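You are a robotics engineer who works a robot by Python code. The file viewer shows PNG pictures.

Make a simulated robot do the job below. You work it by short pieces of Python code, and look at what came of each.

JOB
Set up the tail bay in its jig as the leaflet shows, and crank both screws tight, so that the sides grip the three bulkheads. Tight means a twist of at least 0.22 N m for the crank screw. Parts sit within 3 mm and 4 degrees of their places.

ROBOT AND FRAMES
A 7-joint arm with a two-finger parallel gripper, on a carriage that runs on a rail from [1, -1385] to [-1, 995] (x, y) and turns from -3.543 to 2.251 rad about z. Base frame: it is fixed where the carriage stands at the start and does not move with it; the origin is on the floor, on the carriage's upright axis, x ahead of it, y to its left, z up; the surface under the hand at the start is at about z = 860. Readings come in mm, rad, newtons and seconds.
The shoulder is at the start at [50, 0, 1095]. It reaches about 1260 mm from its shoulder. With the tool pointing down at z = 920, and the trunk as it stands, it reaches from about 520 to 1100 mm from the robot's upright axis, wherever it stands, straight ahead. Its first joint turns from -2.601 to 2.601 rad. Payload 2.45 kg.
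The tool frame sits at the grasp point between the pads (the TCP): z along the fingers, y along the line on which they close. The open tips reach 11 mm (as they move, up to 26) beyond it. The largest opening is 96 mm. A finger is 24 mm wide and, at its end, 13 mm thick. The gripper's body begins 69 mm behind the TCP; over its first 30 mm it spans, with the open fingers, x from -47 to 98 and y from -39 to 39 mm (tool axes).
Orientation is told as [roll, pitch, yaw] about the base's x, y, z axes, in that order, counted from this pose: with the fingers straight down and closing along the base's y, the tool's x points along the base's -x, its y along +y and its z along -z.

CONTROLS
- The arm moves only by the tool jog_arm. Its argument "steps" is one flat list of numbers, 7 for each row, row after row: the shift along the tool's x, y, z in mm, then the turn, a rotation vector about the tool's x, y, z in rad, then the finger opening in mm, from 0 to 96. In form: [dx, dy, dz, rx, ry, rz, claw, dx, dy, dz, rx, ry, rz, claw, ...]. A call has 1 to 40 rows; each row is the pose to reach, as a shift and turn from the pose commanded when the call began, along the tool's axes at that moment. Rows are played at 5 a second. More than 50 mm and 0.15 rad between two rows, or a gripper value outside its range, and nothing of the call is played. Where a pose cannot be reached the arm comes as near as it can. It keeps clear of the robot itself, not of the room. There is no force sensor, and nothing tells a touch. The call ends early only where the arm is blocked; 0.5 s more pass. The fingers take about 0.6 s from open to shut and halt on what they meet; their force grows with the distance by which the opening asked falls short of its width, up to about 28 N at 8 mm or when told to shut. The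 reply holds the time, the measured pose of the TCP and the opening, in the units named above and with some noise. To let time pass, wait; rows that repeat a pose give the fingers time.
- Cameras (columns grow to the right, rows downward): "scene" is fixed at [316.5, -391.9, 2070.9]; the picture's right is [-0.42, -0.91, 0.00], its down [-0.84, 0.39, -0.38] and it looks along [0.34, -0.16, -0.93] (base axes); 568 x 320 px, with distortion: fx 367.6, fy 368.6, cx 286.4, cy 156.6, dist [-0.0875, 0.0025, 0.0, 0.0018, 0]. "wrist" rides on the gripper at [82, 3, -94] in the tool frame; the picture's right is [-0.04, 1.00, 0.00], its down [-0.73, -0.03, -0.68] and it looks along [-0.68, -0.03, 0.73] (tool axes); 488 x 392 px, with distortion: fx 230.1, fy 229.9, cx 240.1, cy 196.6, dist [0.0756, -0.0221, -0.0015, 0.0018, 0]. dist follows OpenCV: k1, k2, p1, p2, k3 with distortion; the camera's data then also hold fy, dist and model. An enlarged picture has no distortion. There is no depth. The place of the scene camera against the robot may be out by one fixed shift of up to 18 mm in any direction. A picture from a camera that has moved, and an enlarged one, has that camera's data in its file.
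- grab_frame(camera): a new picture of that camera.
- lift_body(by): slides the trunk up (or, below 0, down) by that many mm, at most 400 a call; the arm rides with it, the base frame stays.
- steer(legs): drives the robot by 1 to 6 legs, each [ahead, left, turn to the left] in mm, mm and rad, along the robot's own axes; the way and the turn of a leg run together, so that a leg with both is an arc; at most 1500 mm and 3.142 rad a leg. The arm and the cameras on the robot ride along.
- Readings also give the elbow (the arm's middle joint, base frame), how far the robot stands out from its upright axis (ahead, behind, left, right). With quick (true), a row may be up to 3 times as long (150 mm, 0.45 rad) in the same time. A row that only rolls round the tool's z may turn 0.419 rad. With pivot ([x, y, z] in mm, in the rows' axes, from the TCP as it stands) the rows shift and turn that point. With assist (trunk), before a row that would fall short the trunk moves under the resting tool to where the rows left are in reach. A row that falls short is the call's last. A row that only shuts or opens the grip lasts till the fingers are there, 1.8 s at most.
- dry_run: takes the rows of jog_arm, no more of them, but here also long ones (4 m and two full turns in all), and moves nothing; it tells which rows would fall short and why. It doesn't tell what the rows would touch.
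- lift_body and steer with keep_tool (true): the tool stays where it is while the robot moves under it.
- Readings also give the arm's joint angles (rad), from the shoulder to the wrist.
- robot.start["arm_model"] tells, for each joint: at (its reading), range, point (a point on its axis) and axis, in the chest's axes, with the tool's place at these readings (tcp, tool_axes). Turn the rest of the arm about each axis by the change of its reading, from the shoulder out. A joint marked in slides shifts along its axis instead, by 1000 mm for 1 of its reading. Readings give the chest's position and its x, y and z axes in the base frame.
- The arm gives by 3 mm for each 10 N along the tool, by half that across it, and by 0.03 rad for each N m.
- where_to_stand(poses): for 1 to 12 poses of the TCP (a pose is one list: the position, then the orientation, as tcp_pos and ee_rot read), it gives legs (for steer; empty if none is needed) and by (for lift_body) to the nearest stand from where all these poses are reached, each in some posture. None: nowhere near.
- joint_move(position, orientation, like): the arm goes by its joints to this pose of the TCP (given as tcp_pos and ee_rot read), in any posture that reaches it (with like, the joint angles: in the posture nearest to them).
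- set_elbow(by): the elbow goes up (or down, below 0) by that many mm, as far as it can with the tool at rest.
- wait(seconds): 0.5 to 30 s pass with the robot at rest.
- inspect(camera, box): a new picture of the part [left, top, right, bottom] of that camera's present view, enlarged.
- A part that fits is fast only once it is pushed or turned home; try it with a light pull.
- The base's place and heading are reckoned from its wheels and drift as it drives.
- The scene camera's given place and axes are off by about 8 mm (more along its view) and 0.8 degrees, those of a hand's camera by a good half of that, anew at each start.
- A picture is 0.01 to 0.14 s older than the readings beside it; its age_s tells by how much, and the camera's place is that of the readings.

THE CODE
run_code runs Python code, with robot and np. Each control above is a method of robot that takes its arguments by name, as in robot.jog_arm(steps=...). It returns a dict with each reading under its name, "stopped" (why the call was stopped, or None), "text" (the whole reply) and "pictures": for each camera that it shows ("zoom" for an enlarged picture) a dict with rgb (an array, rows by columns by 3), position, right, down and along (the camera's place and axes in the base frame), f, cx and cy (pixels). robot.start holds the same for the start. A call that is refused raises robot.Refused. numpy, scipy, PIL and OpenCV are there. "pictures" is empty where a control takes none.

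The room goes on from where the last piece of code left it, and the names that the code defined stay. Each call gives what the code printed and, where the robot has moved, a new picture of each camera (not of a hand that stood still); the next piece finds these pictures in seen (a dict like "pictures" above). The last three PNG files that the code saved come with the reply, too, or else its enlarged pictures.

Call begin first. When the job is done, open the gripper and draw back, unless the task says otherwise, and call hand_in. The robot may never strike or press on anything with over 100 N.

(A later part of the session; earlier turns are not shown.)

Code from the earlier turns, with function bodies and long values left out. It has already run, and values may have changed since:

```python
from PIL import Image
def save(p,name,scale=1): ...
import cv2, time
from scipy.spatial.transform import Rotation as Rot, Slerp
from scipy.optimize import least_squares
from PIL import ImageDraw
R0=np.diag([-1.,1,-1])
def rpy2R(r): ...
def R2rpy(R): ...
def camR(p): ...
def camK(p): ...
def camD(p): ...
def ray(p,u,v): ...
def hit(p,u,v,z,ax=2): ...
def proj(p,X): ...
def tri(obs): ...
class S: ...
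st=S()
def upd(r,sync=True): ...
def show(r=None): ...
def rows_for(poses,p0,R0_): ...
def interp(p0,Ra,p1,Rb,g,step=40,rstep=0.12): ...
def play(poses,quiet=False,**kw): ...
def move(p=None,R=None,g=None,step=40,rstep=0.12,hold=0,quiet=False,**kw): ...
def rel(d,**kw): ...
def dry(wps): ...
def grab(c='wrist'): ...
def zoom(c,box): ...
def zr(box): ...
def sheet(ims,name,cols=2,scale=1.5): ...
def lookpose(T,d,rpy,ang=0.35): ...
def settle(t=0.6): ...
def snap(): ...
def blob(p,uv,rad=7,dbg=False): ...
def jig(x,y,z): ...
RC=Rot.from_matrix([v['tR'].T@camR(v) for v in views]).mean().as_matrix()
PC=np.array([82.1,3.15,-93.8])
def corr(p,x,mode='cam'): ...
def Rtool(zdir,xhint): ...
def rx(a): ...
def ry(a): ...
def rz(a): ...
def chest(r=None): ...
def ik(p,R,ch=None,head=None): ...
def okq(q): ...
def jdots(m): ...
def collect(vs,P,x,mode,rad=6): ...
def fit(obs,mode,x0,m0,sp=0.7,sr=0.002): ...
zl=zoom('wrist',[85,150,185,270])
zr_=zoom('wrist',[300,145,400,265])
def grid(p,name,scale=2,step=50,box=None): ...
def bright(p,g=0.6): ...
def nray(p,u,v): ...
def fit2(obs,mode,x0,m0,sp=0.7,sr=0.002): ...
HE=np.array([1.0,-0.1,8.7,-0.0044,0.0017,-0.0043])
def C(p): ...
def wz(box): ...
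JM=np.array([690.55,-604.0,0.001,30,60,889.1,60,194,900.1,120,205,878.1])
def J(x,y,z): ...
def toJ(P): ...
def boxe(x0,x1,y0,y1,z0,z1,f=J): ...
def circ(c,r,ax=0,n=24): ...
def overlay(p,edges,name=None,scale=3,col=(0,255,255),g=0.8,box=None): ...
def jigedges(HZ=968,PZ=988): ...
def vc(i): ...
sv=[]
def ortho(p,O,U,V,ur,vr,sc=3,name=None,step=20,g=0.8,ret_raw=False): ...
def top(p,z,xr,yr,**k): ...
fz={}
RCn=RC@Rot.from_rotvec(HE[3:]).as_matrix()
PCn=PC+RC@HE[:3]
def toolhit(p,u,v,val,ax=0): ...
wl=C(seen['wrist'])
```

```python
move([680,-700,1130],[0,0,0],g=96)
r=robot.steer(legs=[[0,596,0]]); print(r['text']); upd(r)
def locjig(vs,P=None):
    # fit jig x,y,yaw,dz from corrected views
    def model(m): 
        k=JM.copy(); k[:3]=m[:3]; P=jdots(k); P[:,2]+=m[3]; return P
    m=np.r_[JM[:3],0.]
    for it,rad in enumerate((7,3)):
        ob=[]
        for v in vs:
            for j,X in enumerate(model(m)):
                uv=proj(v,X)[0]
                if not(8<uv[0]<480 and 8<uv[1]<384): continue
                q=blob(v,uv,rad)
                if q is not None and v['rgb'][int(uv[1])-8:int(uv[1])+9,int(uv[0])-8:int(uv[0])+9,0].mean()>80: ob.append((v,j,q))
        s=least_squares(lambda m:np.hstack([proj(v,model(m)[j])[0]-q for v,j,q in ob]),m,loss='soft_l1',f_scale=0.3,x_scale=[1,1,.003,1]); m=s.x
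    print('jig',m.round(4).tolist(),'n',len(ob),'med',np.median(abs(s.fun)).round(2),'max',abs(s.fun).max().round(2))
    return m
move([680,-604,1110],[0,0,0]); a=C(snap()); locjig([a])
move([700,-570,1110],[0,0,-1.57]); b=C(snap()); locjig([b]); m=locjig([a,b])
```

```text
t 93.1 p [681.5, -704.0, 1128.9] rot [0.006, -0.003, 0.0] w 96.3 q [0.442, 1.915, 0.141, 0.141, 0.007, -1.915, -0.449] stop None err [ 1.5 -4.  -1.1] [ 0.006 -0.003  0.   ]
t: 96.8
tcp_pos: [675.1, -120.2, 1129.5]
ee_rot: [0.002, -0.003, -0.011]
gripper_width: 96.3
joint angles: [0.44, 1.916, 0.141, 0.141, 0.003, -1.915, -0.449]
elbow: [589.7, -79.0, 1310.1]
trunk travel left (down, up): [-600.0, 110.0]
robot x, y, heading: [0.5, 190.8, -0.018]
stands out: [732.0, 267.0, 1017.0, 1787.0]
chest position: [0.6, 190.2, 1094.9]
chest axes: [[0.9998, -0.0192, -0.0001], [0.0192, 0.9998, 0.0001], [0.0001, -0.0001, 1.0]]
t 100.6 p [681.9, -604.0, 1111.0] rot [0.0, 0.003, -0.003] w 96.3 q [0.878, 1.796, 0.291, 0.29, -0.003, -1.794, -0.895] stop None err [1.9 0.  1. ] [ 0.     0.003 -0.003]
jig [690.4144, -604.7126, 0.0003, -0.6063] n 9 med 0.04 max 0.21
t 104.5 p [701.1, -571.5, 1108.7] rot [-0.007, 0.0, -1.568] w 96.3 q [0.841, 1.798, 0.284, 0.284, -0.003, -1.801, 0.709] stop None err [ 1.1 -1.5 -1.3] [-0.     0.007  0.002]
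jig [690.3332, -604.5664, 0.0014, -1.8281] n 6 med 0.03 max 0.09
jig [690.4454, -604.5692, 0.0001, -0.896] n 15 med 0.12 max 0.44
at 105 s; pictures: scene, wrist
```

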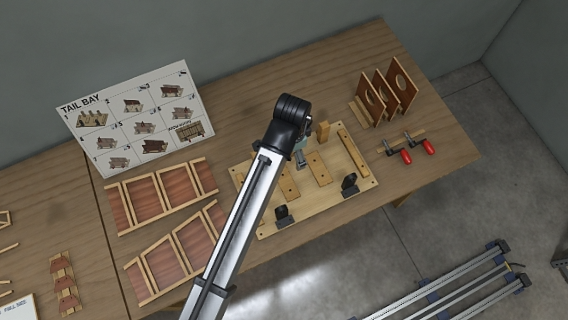

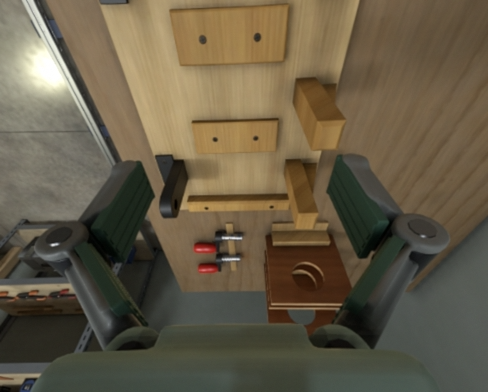

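```python
JM[:3]=[690.45,-604.4,0.0005]
def ik(p,R,ch=None,head=None):
    if ch is None: ch=chest()[0]
    if head is None: ax=chest()[1]; head=np.arctan2(ax[0,1],ax[0,0])
    H=rz(head); W=H.T@(np.array(p,float)-216.6*R[:,2]-np.array(ch,float))-[50,0,0]
    L=np.linalg.norm(W); q1=-np.arctan2(W[1],W[0]); q2=np.arcsin(W[2]/L)+np.pi/2
    M=(rz(-q1)@ry(-q2)).T@H.T@R@R0.T
    a,b,c=Rot.from_matrix(M).as_euler('ZYZ')
    wr=lambda t:(t+np.pi)%(2*np.pi)-np.pi
    return np.array([q1,q2,L,-a,-b,-c]),np.array([q1,q2,L,wr(-a+np.pi),b,wr(-c+np.pi)])
def side_face(s,n=15.):
    # edges of the light framing face, in (u,v,n); each with the in-plane direction that points into the light wood
    E=[]; H=lambda v:165+s*v*50/360
    def e(a,b,d): E.append((np.array([*a,n]),np.array([*b,n]),np.array([*d,0.])))
    e((0,-176),(0,176),(1,0)); e((2,180),(10,180),(0,-1)); e((2,-180),(10,-180),(0,1))
    for v0,v1 in((-176,-137),(-103,-17),(17,103),(137,176)):
        e((12,v0),(12,v1),(-1,0)); e((H(v0),v0),(H(v1),v1),(-1,0)); e((H(v0)-12,v0),(H(v1)-12,v1),(1,0))
    for c in(-120,0,120):
        for o,d in((-13.6,1),(-3.6,-1),(3.6,1),(13.6,-1)): e((16,c+o),(H(c)-18,c+o),(0,d))
    return E
def side_edges(T,s):
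    H=lambda v:165+s*v*50/360
    E=[(a,b) for a,b,d in side_face(s)]
    for n in (0,15):
        c=[np.array([0,-180,n]),np.array([0,180,n]),np.array([H(180),180,n]),np.array([H(-180),-180,n])]
        E+=[(c[i],c[(i+1)%4]) for i in range(4)]
    return [(T[1]@a+T[0],T[1]@b+T[0]) for a,b in E]
from scipy.ndimage import map_coordinates
def edgefit(vs,E,T,free=(0,1,2,3,4,5),rads=(4,2,1.5),chan=None,ds=4,thr=6,verbose=True,prior=None):
    # T=(p,R); E list of (a,b,d): d points to the brighter side
    p0,Ra=np.array(T[0],float),T[1].copy(); free=list(free)
    P=[];Dn=[];Tg=[]
    for a,b,d in E:
        n=max(2,int(np.linalg.norm(b-a)/ds))
        for t in np.linspace(0,1,n): P.append(a+(b-a)*t);Dn.append(d);Tg.append((b-a)/np.linalg.norm(b-a))
    P,Dn,Tg=map(np.array,(P,Dn,Tg))
    def pose(x):
        f=np.zeros(6); f[free]=x; return p0+Ra@f[:3],Ra@Rot.from_rotvec(f[3:]/200).as_matrix()
    x=np.zeros(len(free))
    G=[cv2.GaussianBlur((chan(v['rgb'].astype(float)) if chan else v['rgb'][...,1].astype(float)),(0,0),0.6) for v in vs]
    for rad in rads:
        p,R=pose(x); ob=[]
        for v,g in zip(vs,G):
            W=P@R.T+p; Xc=(W-v['position'])@camR(v); ok=(Xc[:,2]>20)&(abs(Xc[:,:2]/Xc[:,2:])<1.3).all(1)
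            idx=np.where(ok)[0]
            if len(idx)==0: continue
            uv=proj(v,W[idx]); t=proj(v,W[idx]+Tg[idx]@R.T)-uv; t/=np.linalg.norm(t,axis=1)[:,None]; nn=np.c_[-t[:,1],t[:,0]]
            nn*=np.sign(((proj(v,W[idx]+Dn[idx]@R.T)-uv)*nn).sum(1))[:,None]
            r_=rad*max(1,v['f']/230*0.6); ss=np.arange(-r_-1,r_+1.01,0.25)
            for k,i in enumerate(idx):
                q=uv[k]
                if not(r_+2<q[0]<g.shape[1]-r_-3 and r_+2<q[1]<g.shape[0]-r_-3): continue
                if 'mask' in v and v['mask'][int(q[1]),int(q[0])]: continue
                pr=map_coordinates(g,[q[1]+ss*nn[k,1],q[0]+ss*nn[k,0]],order=1); gr=pr[4:]-pr[:-4]; j=np.argmax(gr)
                if gr[j]<thr or j==0 or j==len(gr)-1: continue
                w=np.clip(gr-0.6*gr[j],0,None); w[abs(np.arange(len(gr))-j)>6]=0
                ob.append((v,i,q+nn[k]*(w@ss[2:-2])/w.sum(),nn[k]))
        gs=[(v,np.array([o[1] for o in ob if o[0] is v]),np.array([o[2] for o in ob if o[0] is v]),np.array([o[3] for o in ob if o[0] is v])) for v in vs if any(o[0] is v for o in ob)]
        def res(x):
            p,R=pose(x); r=np.hstack([((proj(v,P[i]@R.T+p)-q)*n).sum(1) for v,i,q,n in gs])
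            return np.r_[r,x*(0.02 if prior is None else np.array(prior)[free])]
        s=least_squares(res,x,loss='cauchy',f_scale=0.4); x=s.x
    p,R=pose(x)
    if verbose: print('fit n',len(ob),'med',np.median(abs(s.fun[:len(ob)])).round(2),'p',p.round(2),'rv',Rot.from_matrix(R).as_rotvec().round(4),'d',x.round(2))
    return p,R
TA=edgefit(sv[1:],side_face(1),([760,-146.5,860],rz(0.011)),free=(0,1,2,5))
TB=edgefit([sv[0],sv[2],sv[3]],side_face(-1),([536,-147,860],rz(0.093)),free=(0,1,2,5))
th=np.radians(15)
GR=Rtool([-np.sin(th),0,-np.cos(th)],[1,0,0])  # tool in side frame
Rg=TA[1]@GR; pg=TA[0]+TA[1]@[83+25.5*np.sin(th),0,31.7]
print(pg,ik(pg,Rg)[0])
move([760,-300,1100],[0,0,-1.57])
move(pg+[-20,0,130],Rg,g=50); a=C(snap())
TA2=edgefit([a],side_face(1),TA,free=(0,1,2,5))
overlay(a,side_edges(TA2,1),'a.png',2.5);
```

```text
fit n 1428 med 0.38 p [ 760.38 -148.25  859.99] rv [0.    0.    0.013] d [ 0.36 -1.75 -0.01  0.34]
fit n 1315 med 0.36 p [ 536.63 -148.1   859.51] rv [0.    0.    0.096] d [ 0.53 -1.15 -0.49  0.55]
[ 849.976 -147.111  891.69 ] [  0.355   1.577 919.283  -0.101  -1.819   2.742]
t 107.1 p [762.8, -298.9, 1099.3] rot [-0.007, -0.002, -1.568] w 96.3 q [0.579, 1.82, 0.216, 0.216, -0.005, -1.824, 0.969] stop None err [ 2.8  1.1 -0.7] [-0.002  0.007  0.002]
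t 110.4 p [832.1, -147.9, 1022.8] rot [-0.001, -0.26, -3.132] w 50.1 q [0.365, 1.721, 0.227, 0.227, -0.105, -1.962, 2.719] stop None err [ 2.1 -0.8  1.1] [ 0.001 -0.002 -0.003]
fit n 380 med 0.16 p [ 759.51 -148.06  859.92] rv [0.    0.    0.011] d [-0.87  0.2  -0.07 -0.24]
at 111 s; pictures: scene, wrist, a.png
```

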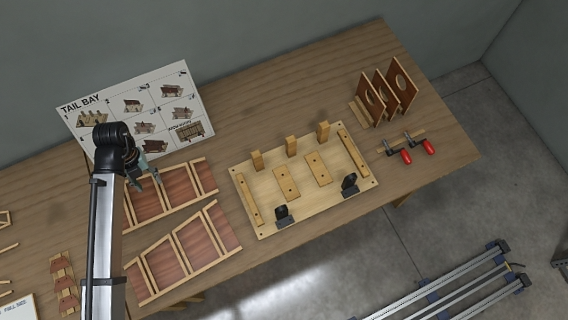

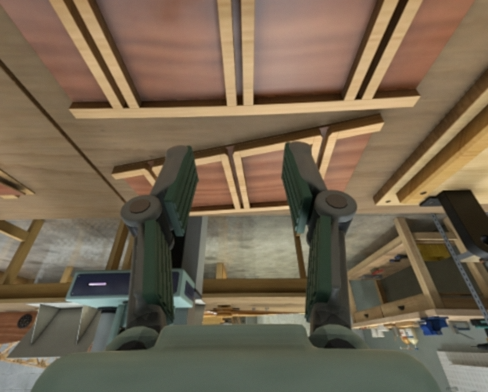

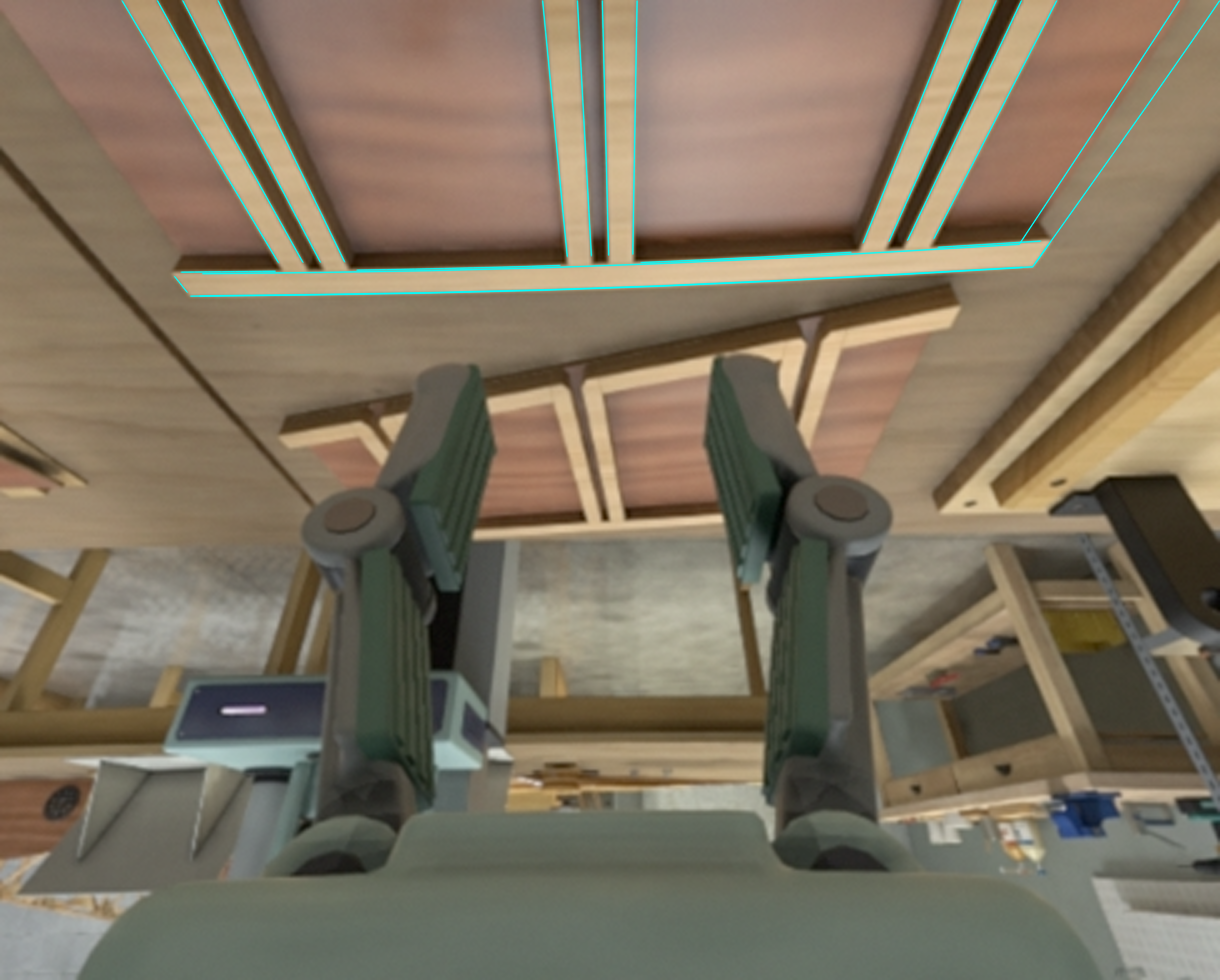

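```python
def sync(): st.cp=st.p.copy(); st.cR=st.R.copy()
def goto(p,R=None,g=None,quiet=False,**kw):
    R=st.cR if R is None else (np.array(R) if np.shape(R)==(3,3) else rpy2R(R))
    r=move(p,R,g,quiet=True,**kw)
    if r['stopped']: return r
    settle(0.5); sync(); r=move(p,R,quiet=True); settle(0.5)
    if not quiet: show()
    return r
TA=(np.array([759.9,-148.1,860]),rz(0.012))
Rg=TA[1]@GR; pg=TA[0]+TA[1]@[83+25.5*np.sin(th),0,31.7]
goto(pg+[0,0,25],Rg,g=42)
move(pg+[0,0,3],step=8); a=C(snap()); show()
TA2=edgefit([a],side_face(1),TA,free=(0,1,2,5))
overlay(a,side_edges(TA2,1),'a.png',2.5);
```

```text
t 113.8 p [849.4, -147.3, 914.4] rot [0.002, -0.269, -3.131] w 42.2 q [0.354, 1.602, 0.232, 0.23, -0.106, -1.854, 2.742] stop None err [-0.1 -0.3 -2.3] [-0.002  0.007 -0.001]
t 114.8 p [850.2, -148.8, 894.3] rot [0.002, -0.269, -3.131] w 42.2 q [0.354, 1.58, 0.23, 0.23, -0.106, -1.829, 2.742] stop None err [ 0.7 -1.8 -0.4] [-0.002  0.007 -0.001]
t 115.4 p [850.2, -148.8, 894.3] rot [0.002, -0.269, -3.131] w 42.2 q [0.354, 1.58, 0.23, 0.23, -0.106, -1.829, 2.742] stop None err [ 0.7 -1.8 -0.4] [-0.002  0.007 -0.001]
fit n 413 med 0.18 p [ 759.95 -149.38  860.92] rv [0.    0.    0.012] d [ 0.04 -1.28  0.92 -0.09]
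at 115 s; pictures: scene, wrist, a.png
```

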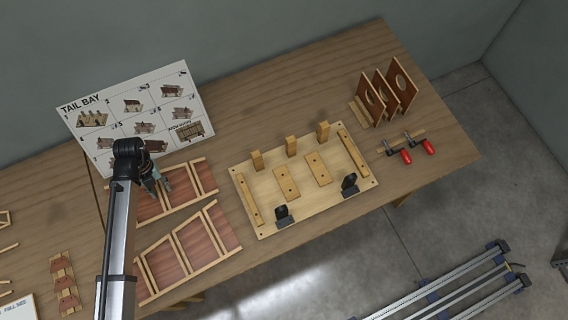

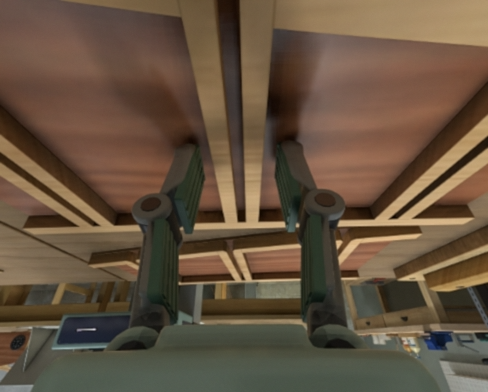

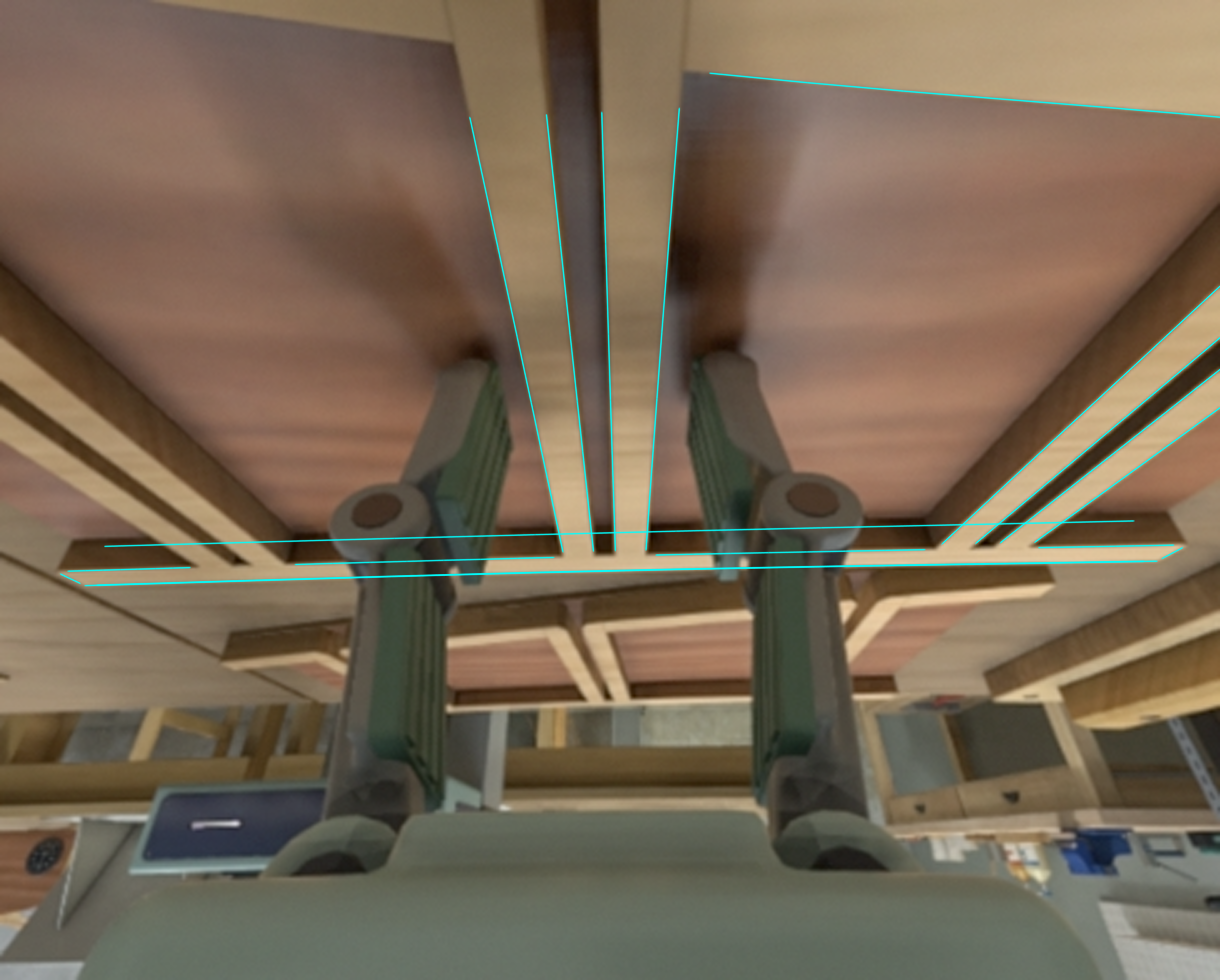

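```python
def inhand(v,T):  # object pose in the tool frame, through the camera alone
    Rt=camR(v)@RCn.T; pt=v['position']-Rt@PCn
    return Rt.T@(T[0]-pt),Rt.T@T[1]
def toolof(v):
    Rt=camR(v)@RCn.T; return v['position']-Rt@PCn,Rt
def fromhand(v,H):
    pt,Rt=toolof(v); return pt+Rt@H[0],Rt@H[1]
rel([0,0,-1.7],quiet=True)
move(g=30,hold=1,quiet=True); move(g=0,hold=3); a=C(snap())
T1=edgefit([a],side_face(1),TA2); H1=inhand(a,T1); print(H1[0],Rot.from_matrix(H1[1]@GR).as_rotvec())
rel([0,0,20],step=5); a=C(snap())
T2=edgefit([a],side_face(1),fromhand(a,H1)); H2=inhand(a,T2); print(H2[0],Rot.from_matrix(H2[1]@GR).as_rotvec())
overlay(a,side_edges(T2,1),'a.png',2.5);
```

```text
t 118.4 p [850.2, -147.7, 892.8] rot [0.002, -0.269, -3.131] w 27.2 q [0.354, 1.578, 0.23, 0.23, -0.105, -1.827, 2.744] stop None err [ 0.7 -0.7 -0.2] [-0.002  0.007 -0.001]
fit n 425 med 0.18 p [ 759.77 -148.47  860.54] rv [-0.    -0.001  0.011] d [-0.17  0.91 -0.38 -0.   -0.19 -0.17]
[-78.506   0.068  54.875] [0.001 0.008 0.001]
t 120.2 p [849.6, -147.9, 913.3] rot [0.002, -0.269, -3.131] w 27.2 q [0.354, 1.6, 0.232, 0.23, -0.106, -1.848, 2.742] stop None err [ 0.1 -0.9  0.3] [-0.002  0.007 -0.001]
fit n 414 med 0.19 p [ 759.95 -148.85  880.93] rv [-0.001  0.     0.01 ] d [ 0.   -0.02 -0.01  0.01 -0.03  0.03]
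[-78.499   0.086  54.881] [0.001 0.008 0.   ]
at 121 s; pictures: scene, wrist, a.png
```

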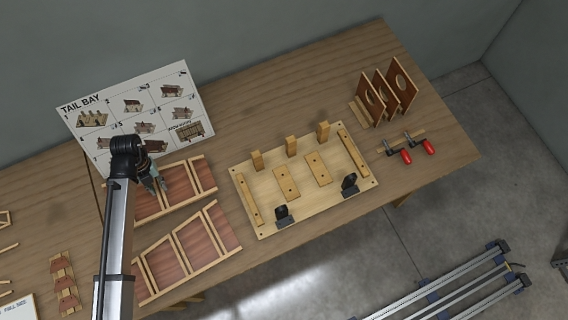

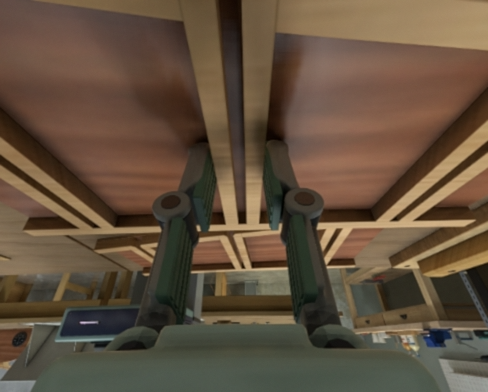

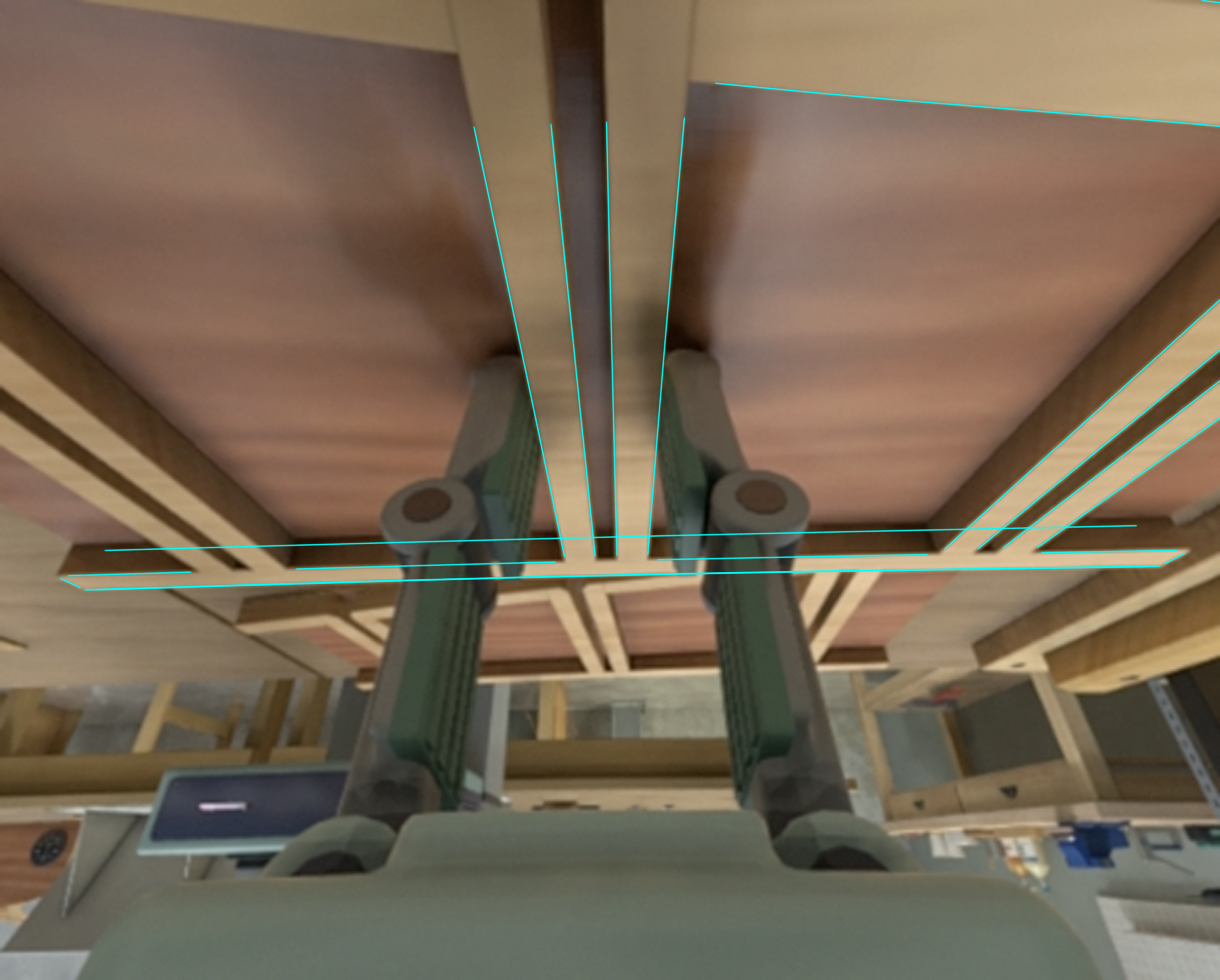

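```python
def tool_for(T,H):
    R=T[1]@H[1].T; return np.array(T[0])-R@H[0],R
def checkpath(wps,k=0):
    p,R=st.cp,st.cR
    for p1,R1 in wps:
        qs=np.array([ik(a,b)[k] for a,b,_ in interp(p,R,np.array(p1,float),R1,0)])
        print('ok' if all(okq(q) for q in qs) else 'BAD',qs[-1],'maxstep',abs(np.diff(qs[:,3:],axis=0)).max().round(2) if len(qs)>1 else 0)
        p,R=np.array(p1,float),R1
HA=H2
RA=rz(JM[2])@ry(-np.pi/2)
pf,Rf=tool_for((J(78,0,878),RA),HA); print(pf)
wps=[([820,-148,1000],st.cR),([760,-200,1110],Rf),(pf+[-12,0,145],Rf),(pf+[-12,0,30],Rf),(pf,Rf)]
checkpath(wps)
move(*wps[0],step=20); move(*wps[1],step=20,rstep=0.07); move(*wps[2],step=25)
a=C(snap()); T2=edgefit([a],side_face(1),fromhand(a,HA)); H2=inhand(a,T2); print(H2[0],Rot.from_matrix(H2[1]@GR).as_rotvec())
overlay(a,side_edges(T2,1)+jigedges(966,1005),'a.png',2.5);
```

```text
[ 736.52  -604.185  968.303]
ok [  0.368   1.698 898.893  -0.108  -1.938   2.715] maxstep 0.03
ok [  0.642   1.685 638.496   1.033  -0.759   2.053] maxstep 0.16
ok [  1.021   1.653 923.093   1.218  -1.088   1.814] maxstep 0.04
ok [  1.021   1.529 920.756   1.283  -1.049   1.679] maxstep 0.05
ok [  1.01    1.497 928.615   1.3    -1.029   1.647] maxstep 0
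t 122.4 p [822.6, -147.8, 999.9] rot [0.002, -0.269, -3.131] w 27.2 q [0.367, 1.698, 0.222, 0.222, -0.113, -1.944, 2.717] stop None err [ 2.6  0.2 -0.1] [-0.002  0.007 -0.001]
t 127.6 p [761.2, -199.7, 1109.8] rot [0.008, 1.296, -3.134] w 27.2 q [0.641, 1.686, 0.091, 0.091, 1.026, -0.761, 2.058] stop None err [ 1.2  0.3 -0.2] [-0.001  0.005  0.   ]
t 131.5 p [727.6, -604.6, 1113.2] rot [0.004, 1.295, -3.134] w 27.2 q [1.018, 1.655, 0.234, 0.232, 1.211, -1.089, 1.819] stop None err [ 3.1 -0.4 -0.1] [-0.     0.006  0.004]
fit n 342 med 0.19 p [ 758.93 -603.98 1023.05] rv [ 0.002 -1.567  0.003] d [ 0.45  0.03 -0.18  0.07 -0.26  0.05]
[-78.021   0.054  54.938] [0.002 0.01  0.   ]
at 132 s; pictures: scene, wrist, a.png
```

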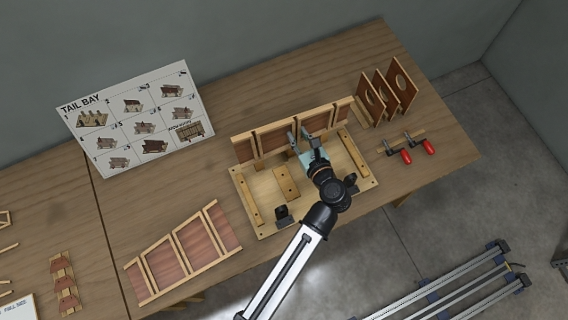

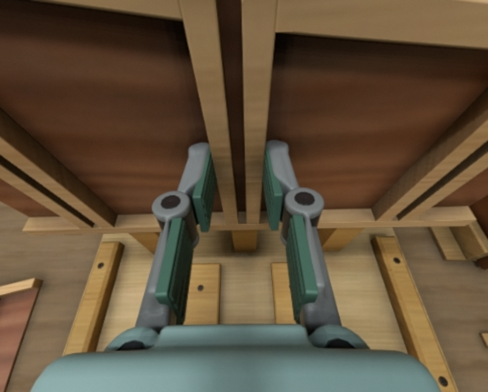

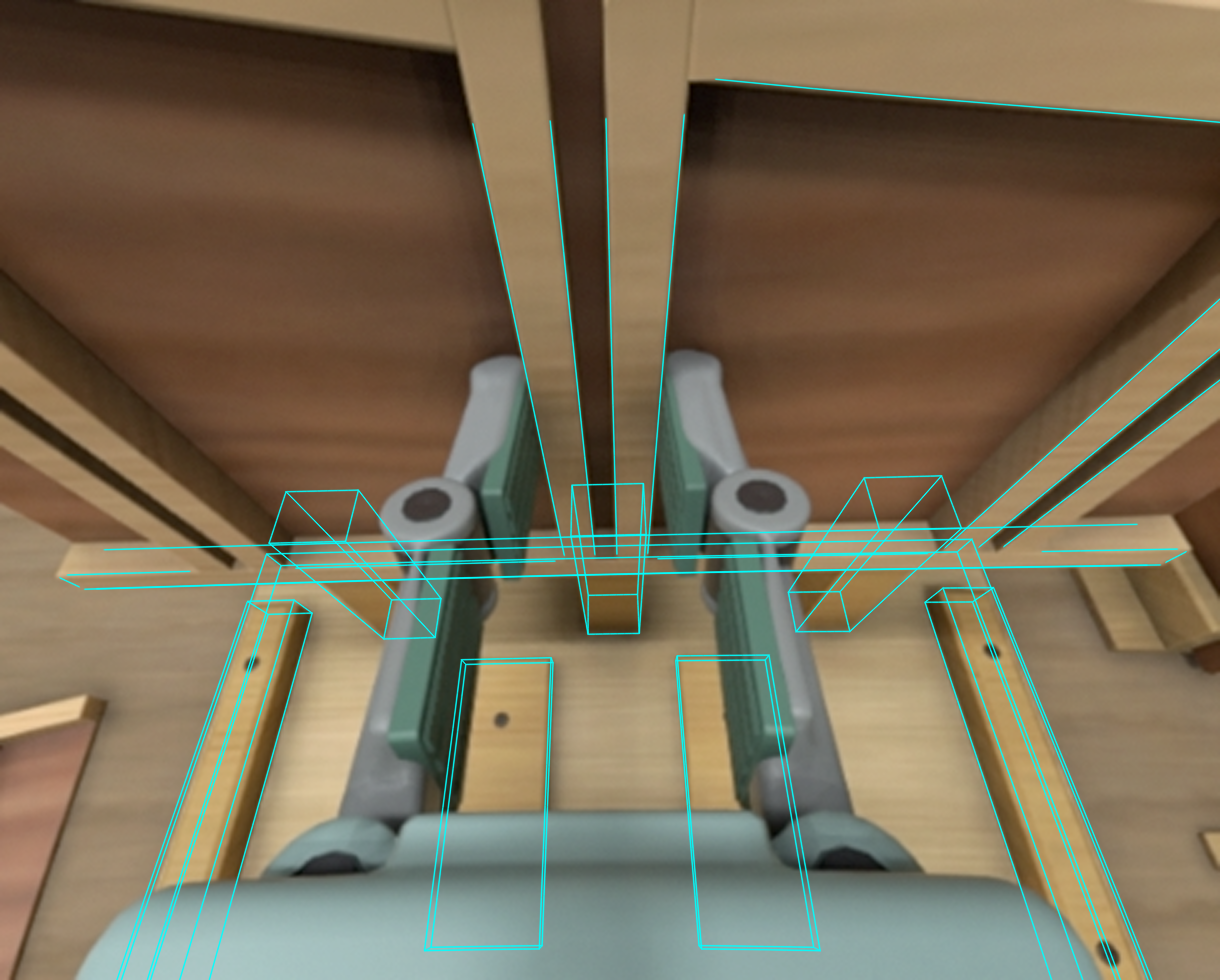

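```python
def jigcam(v,verbose=True,sp=1.0,sr=0.003):
    # refine the camera's pose from the jig's screw heads
    P=jdots(JM); e=np.zeros(6)
    for rad in(5,2):
        c=corr(v,e); ob=[]
        for j,X in enumerate(P):
            if ((X-c['position'])@camR(c))[2]<30: continue
            uv=proj(c,X)[0]
            if not(8<uv[0]<480 and 8<uv[1]<384): continue
            q=blob(v,uv,rad)
            if q is not None and v['rgb'][int(uv[1])-8:int(uv[1])+9,int(uv[0])-8:int(uv[0])+9,0].mean()>80 and np.linalg.norm(q-uv)<rad: ob.append((j,q))
        if not ob: print('no dots'); return v
        s=least_squares(lambda e:np.r_[np.hstack([proj(corr(v,e),P[j])[0]-q for j,q in ob])/0.15,e[:3]/sp,e[3:]/sr],e,loss='soft_l1',f_scale=2,x_scale=[1,1,1,.003,.003,.003]); e=s.x
    c=corr(v,e)
    if verbose: print('dots',[j for j,q in ob],'max',(abs(s.fun[:-6]).max()*0.15).round(2),'shift',(c['position']-v['position']).round(2),(e[3:]*1000).round(1))
    return c
def side_state(H,s,Rn,name='a.png'):
    a=jigcam(C(snap())); T=edgefit([a],side_face(s),fromhand(a,H),verbose=False); Hn=inhand(a,T)
    print('side in jig',toJ(T[0]).round(2),'rot err',Rot.from_matrix(T[1]@Rn.T).as_rotvec().round(4),'slip',(Hn[0]-H[0]).round(2),Rot.from_matrix(Hn[1]@H[1].T).as_rotvec().round(3)); show()
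    if name: overlay(a,side_edges(T,s)+jigedges(966,1005),name,2.5)
    return a,T,Hn
rel([2,0,-110],step=15,quiet=True)
a,T,HA=side_state(H2,1,RA)
```

```text
dots [6, 7] max 0.01 shift [ 0.64  0.17 -0.47] [ 0.8 -0.5  0.3]
side in jig [ 70.15  -0.01 914.01] rot err [-0.001  0.003  0.001] slip [-0.02 -0.   -0.04] [ 0. -0.  0.]
t 134.7 p [727.8, -604.5, 1004.6] rot [0.006, 1.296, -3.136] w 27.2 q [1.018, 1.536, 0.232, 0.232, 1.271, -1.049, 1.691] stop None err [ 1.3 -0.3  1.3] [-0.001  0.005  0.   ]
at 135 s; pictures: scene, wrist, a.png
```

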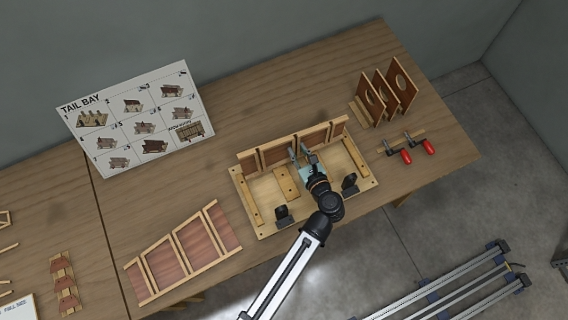

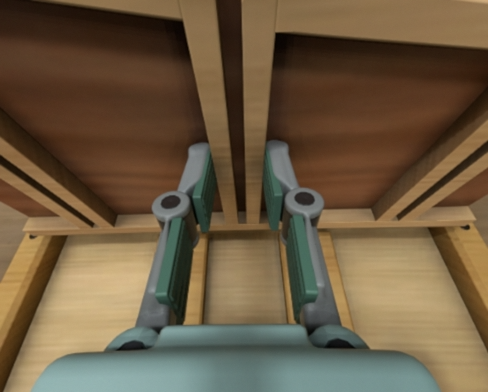

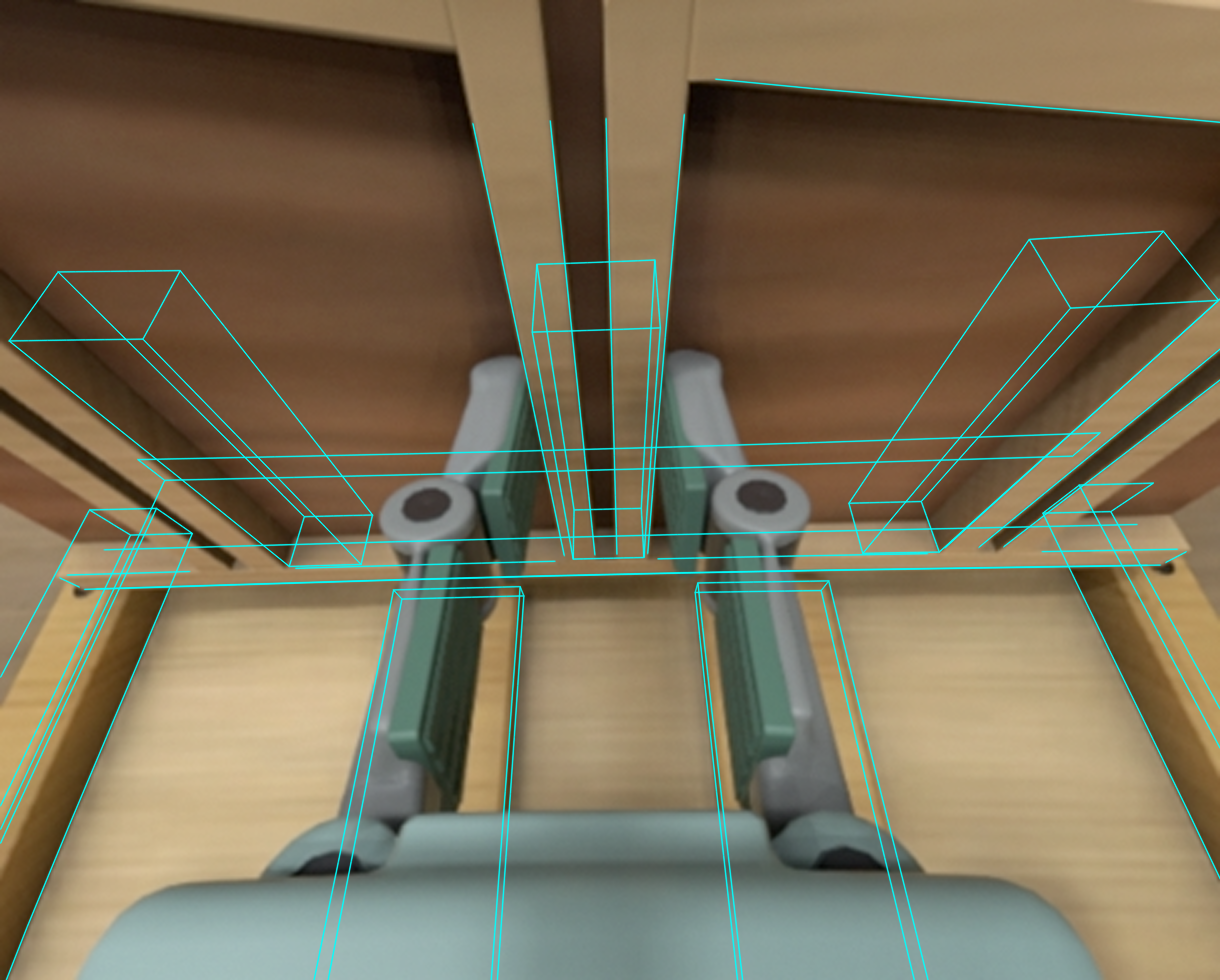

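```python
rel([7.6,0,-8],step=3,quiet=True)
a,T,HA=side_state(HA,1,RA,None)
rel([0,0,-15],step=3,quiet=True)
a,T,HA=side_state(HA,1,RA)
```

```text
dots [7] max 0.01 shift [-0.8   0.37  0.05] [-1.4 -1.5 -1. ]
side in jig [ 75.75   0.06 905.86] rot err [-0.     0.006  0.002] slip [-0.03  0.01 -0.02] [ 0. -0. -0.]
t 136.4 p [735.7, -605.3, 996.4] rot [0.006, 1.296, -3.138] w 27.2 q [1.011, 1.527, 0.234, 0.234, 1.276, -1.04, 1.684] stop None err [ 1.6 -1.1  1.1] [-0.001  0.005 -0.002]
no dots
side in jig [ 76.79  -0.37 890.79] rot err [-0.001  0.005  0.001] slip [ 0.09 -0.02  0.06] [-0.     0.001  0.   ]
t 138.4 p [734.7, -604.7, 980.5] rot [0.006, 1.294, -3.136] w 27.2 q [1.011, 1.511, 0.234, 0.234, 1.285, -1.035, 1.667] stop None err [ 0.6 -0.5  0.2] [-0.001  0.007  0.   ]
at 138 s; pictures: scene, wrist, a.png
```

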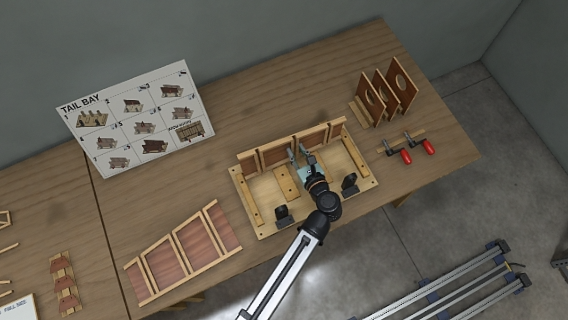

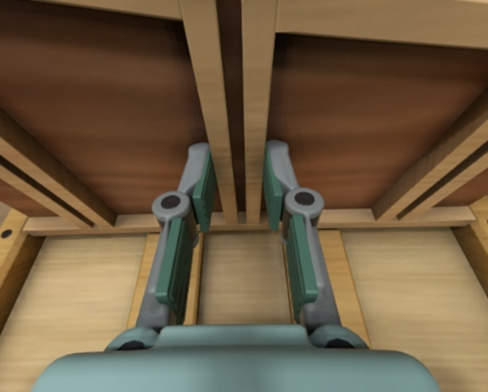

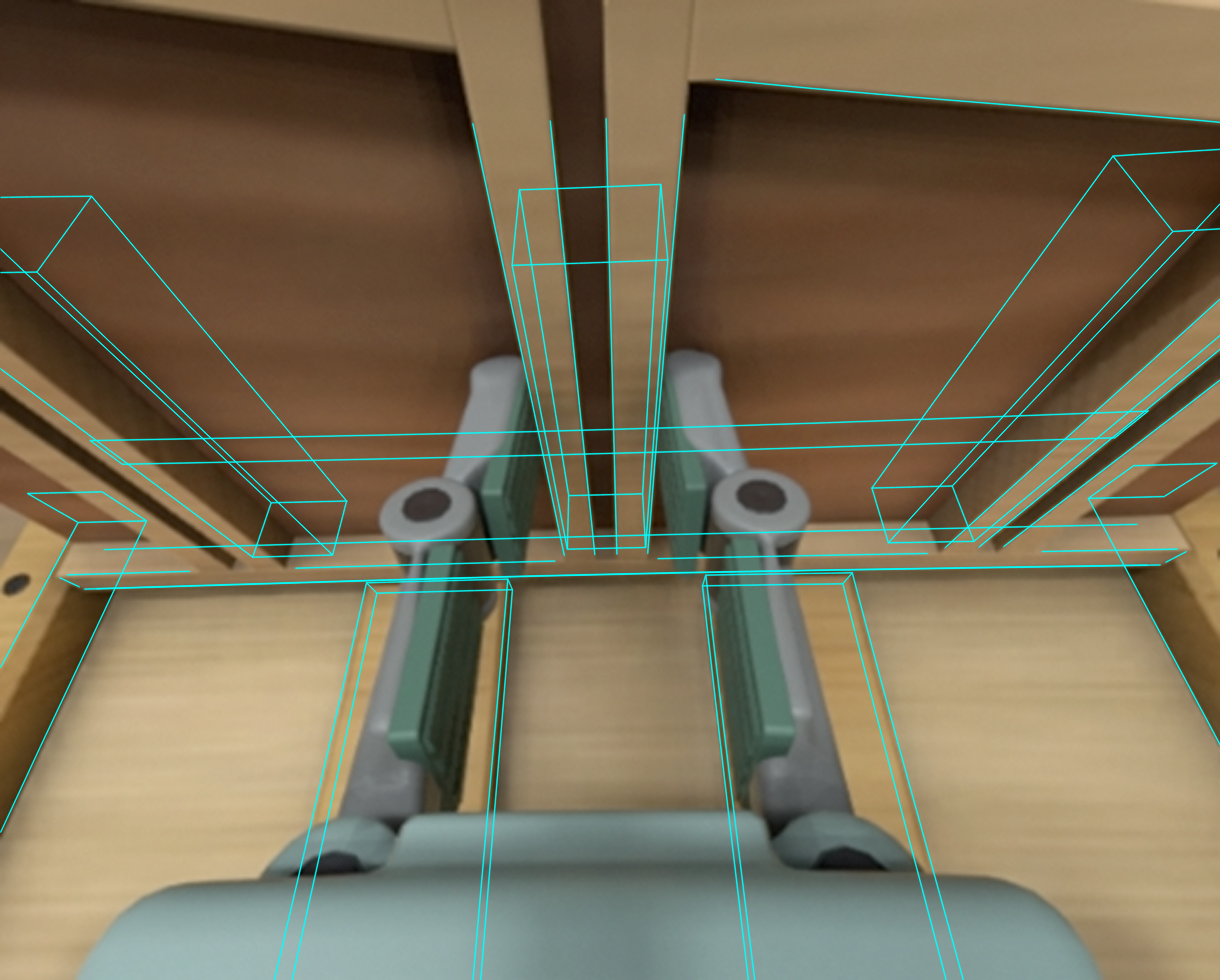

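```python
def turn_about(rv,c,d=(0,0,0),**kw):
    Q=Rot.from_rotvec(rv).as_matrix(); c=np.array(c,float)
    return move(c+Q@(st.cp-c)+d,Q@st.cR,**kw)
turn_about([0,-0.006,0],J(78,0,1000),d=[0.5,0,0],quiet=True)
rel([0,0,-6],step=2,quiet=True)
a,T,HA=side_state(HA,1,RA,None)
rel([0,0,-6],step=2,quiet=True)
a,T,HA=side_state(HA,1,RA)
```

```text
no dots
side in jig [ 78.94   0.01 884.78] rot err [-0.005 -0.003  0.002] slip [0.09 0.04 0.07] [ 0.     0.001 -0.   ]
t 140.5 p [736.8, -604.6, 974.5] rot [0.023, 1.3, -3.12] w 27.2 q [1.009, 1.504, 0.234, 0.234, 1.295, -1.03, 1.651] stop None err [ 2.1 -0.4  0.4] [-0.005  0.006  0.   ]
dots [2] max 0.02 shift [-0.49  1.86 -0.59] [-1.  -2.5  1. ]
side in jig [ 77.54   2.01 878.62] rot err [-0.003  0.     0.001] slip [-0.14  0.01 -0.07] [-0.001 -0.002  0.   ]
t 142.1 p [736.9, -604.3, 968.8] rot [0.02, 1.299, -3.123] w 27.2 q [1.009, 1.497, 0.234, 0.234, 1.299, -1.028, 1.644] stop None err [ 2.2 -0.1  0.7] [-0.005  0.007 -0.   ]
at 142 s; pictures: scene, wrist, a.png
```

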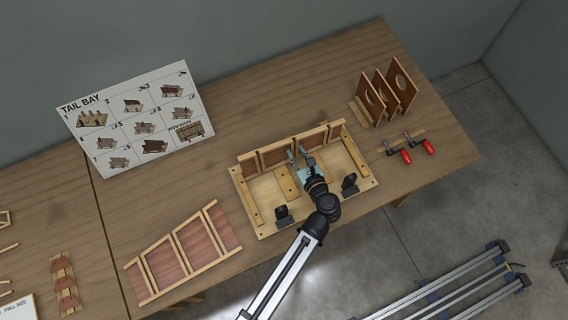

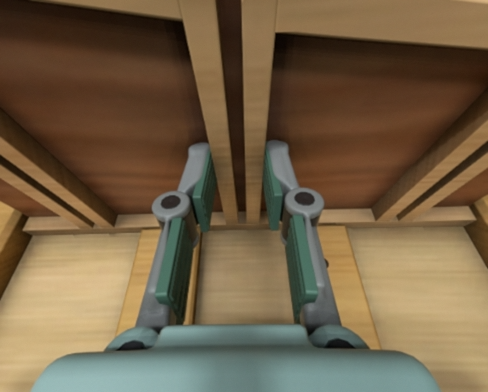

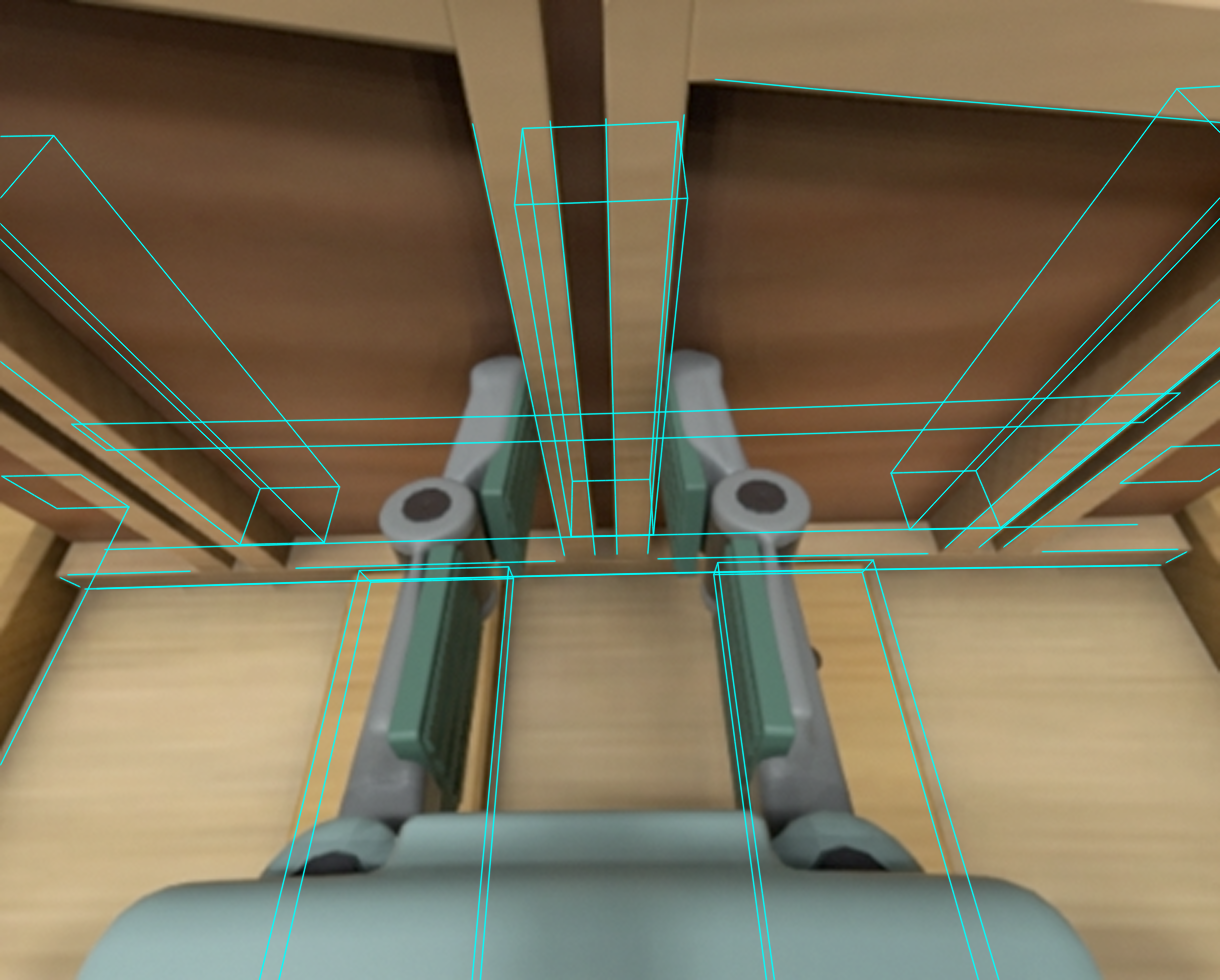

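```python
rel([0,0,-1.3],quiet=True); settle(); show()
a=C(snap()); T=edgefit([a],side_face(1),fromhand(a,HA)); Hn=inhand(a,T); print(Hn[0]-HA[0])
move(g=33,hold=1,quiet=True); move(g=48,hold=1,quiet=True)
rel([-25,0,8],step=8,quiet=True); rel([-40,0,120],step=25,g=96)
a=jigcam(C(snap())); TAf=edgefit([a],side_face(1),(J(78,0,878),RA)); print(toJ(TAf[0]),Rot.from_matrix(TAf[1]@RA.T).as_rotvec())
overlay(a,side_edges(TAf,1)+jigedges(966,1005),'a.png',2.5);
```

```text
t 143.1 p [736.7, -604.5, 967.6] rot [0.004, 1.302, -3.136] w 27.2 q [1.011, 1.496, 0.236, 0.234, 1.302, -1.03, 1.644] stop None err [ 2.  -0.3  0.8] [-0.     0.005  0.002]
fit n 290 med 0.21 p [ 768.93 -604.23  877.42] rv [ 0.001 -1.574  0.002] d [ 0.   -0.02 -0.02  0.01 -0.06  0.02]
[0.006 0.018 0.017]
t 148.4 p [670.5, -603.4, 1094.6] rot [0.01, 1.301, -3.133] w 95.8 q [1.073, 1.635, 0.218, 0.218, 1.239, -1.129, 1.775] stop None err [ 0.8  0.8 -0.2] [-0.002  0.006 -0.   ]
dots [0, 1, 2, 3, 4, 5] max 0.09 shift [-0.6  -0.52  0.25] [-1.  -0.7  1.2]
fit n 283 med 0.16 p [ 768.11 -604.37  877.75] rv [ 0.001 -1.57   0.001] d [-0.25 -0.01  0.34  0.2   0.18 -0.03]
[ 77.665  -0.01  877.749] [0.    0.001 0.001]
at 149 s; pictures: scene, wrist, a.png
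```

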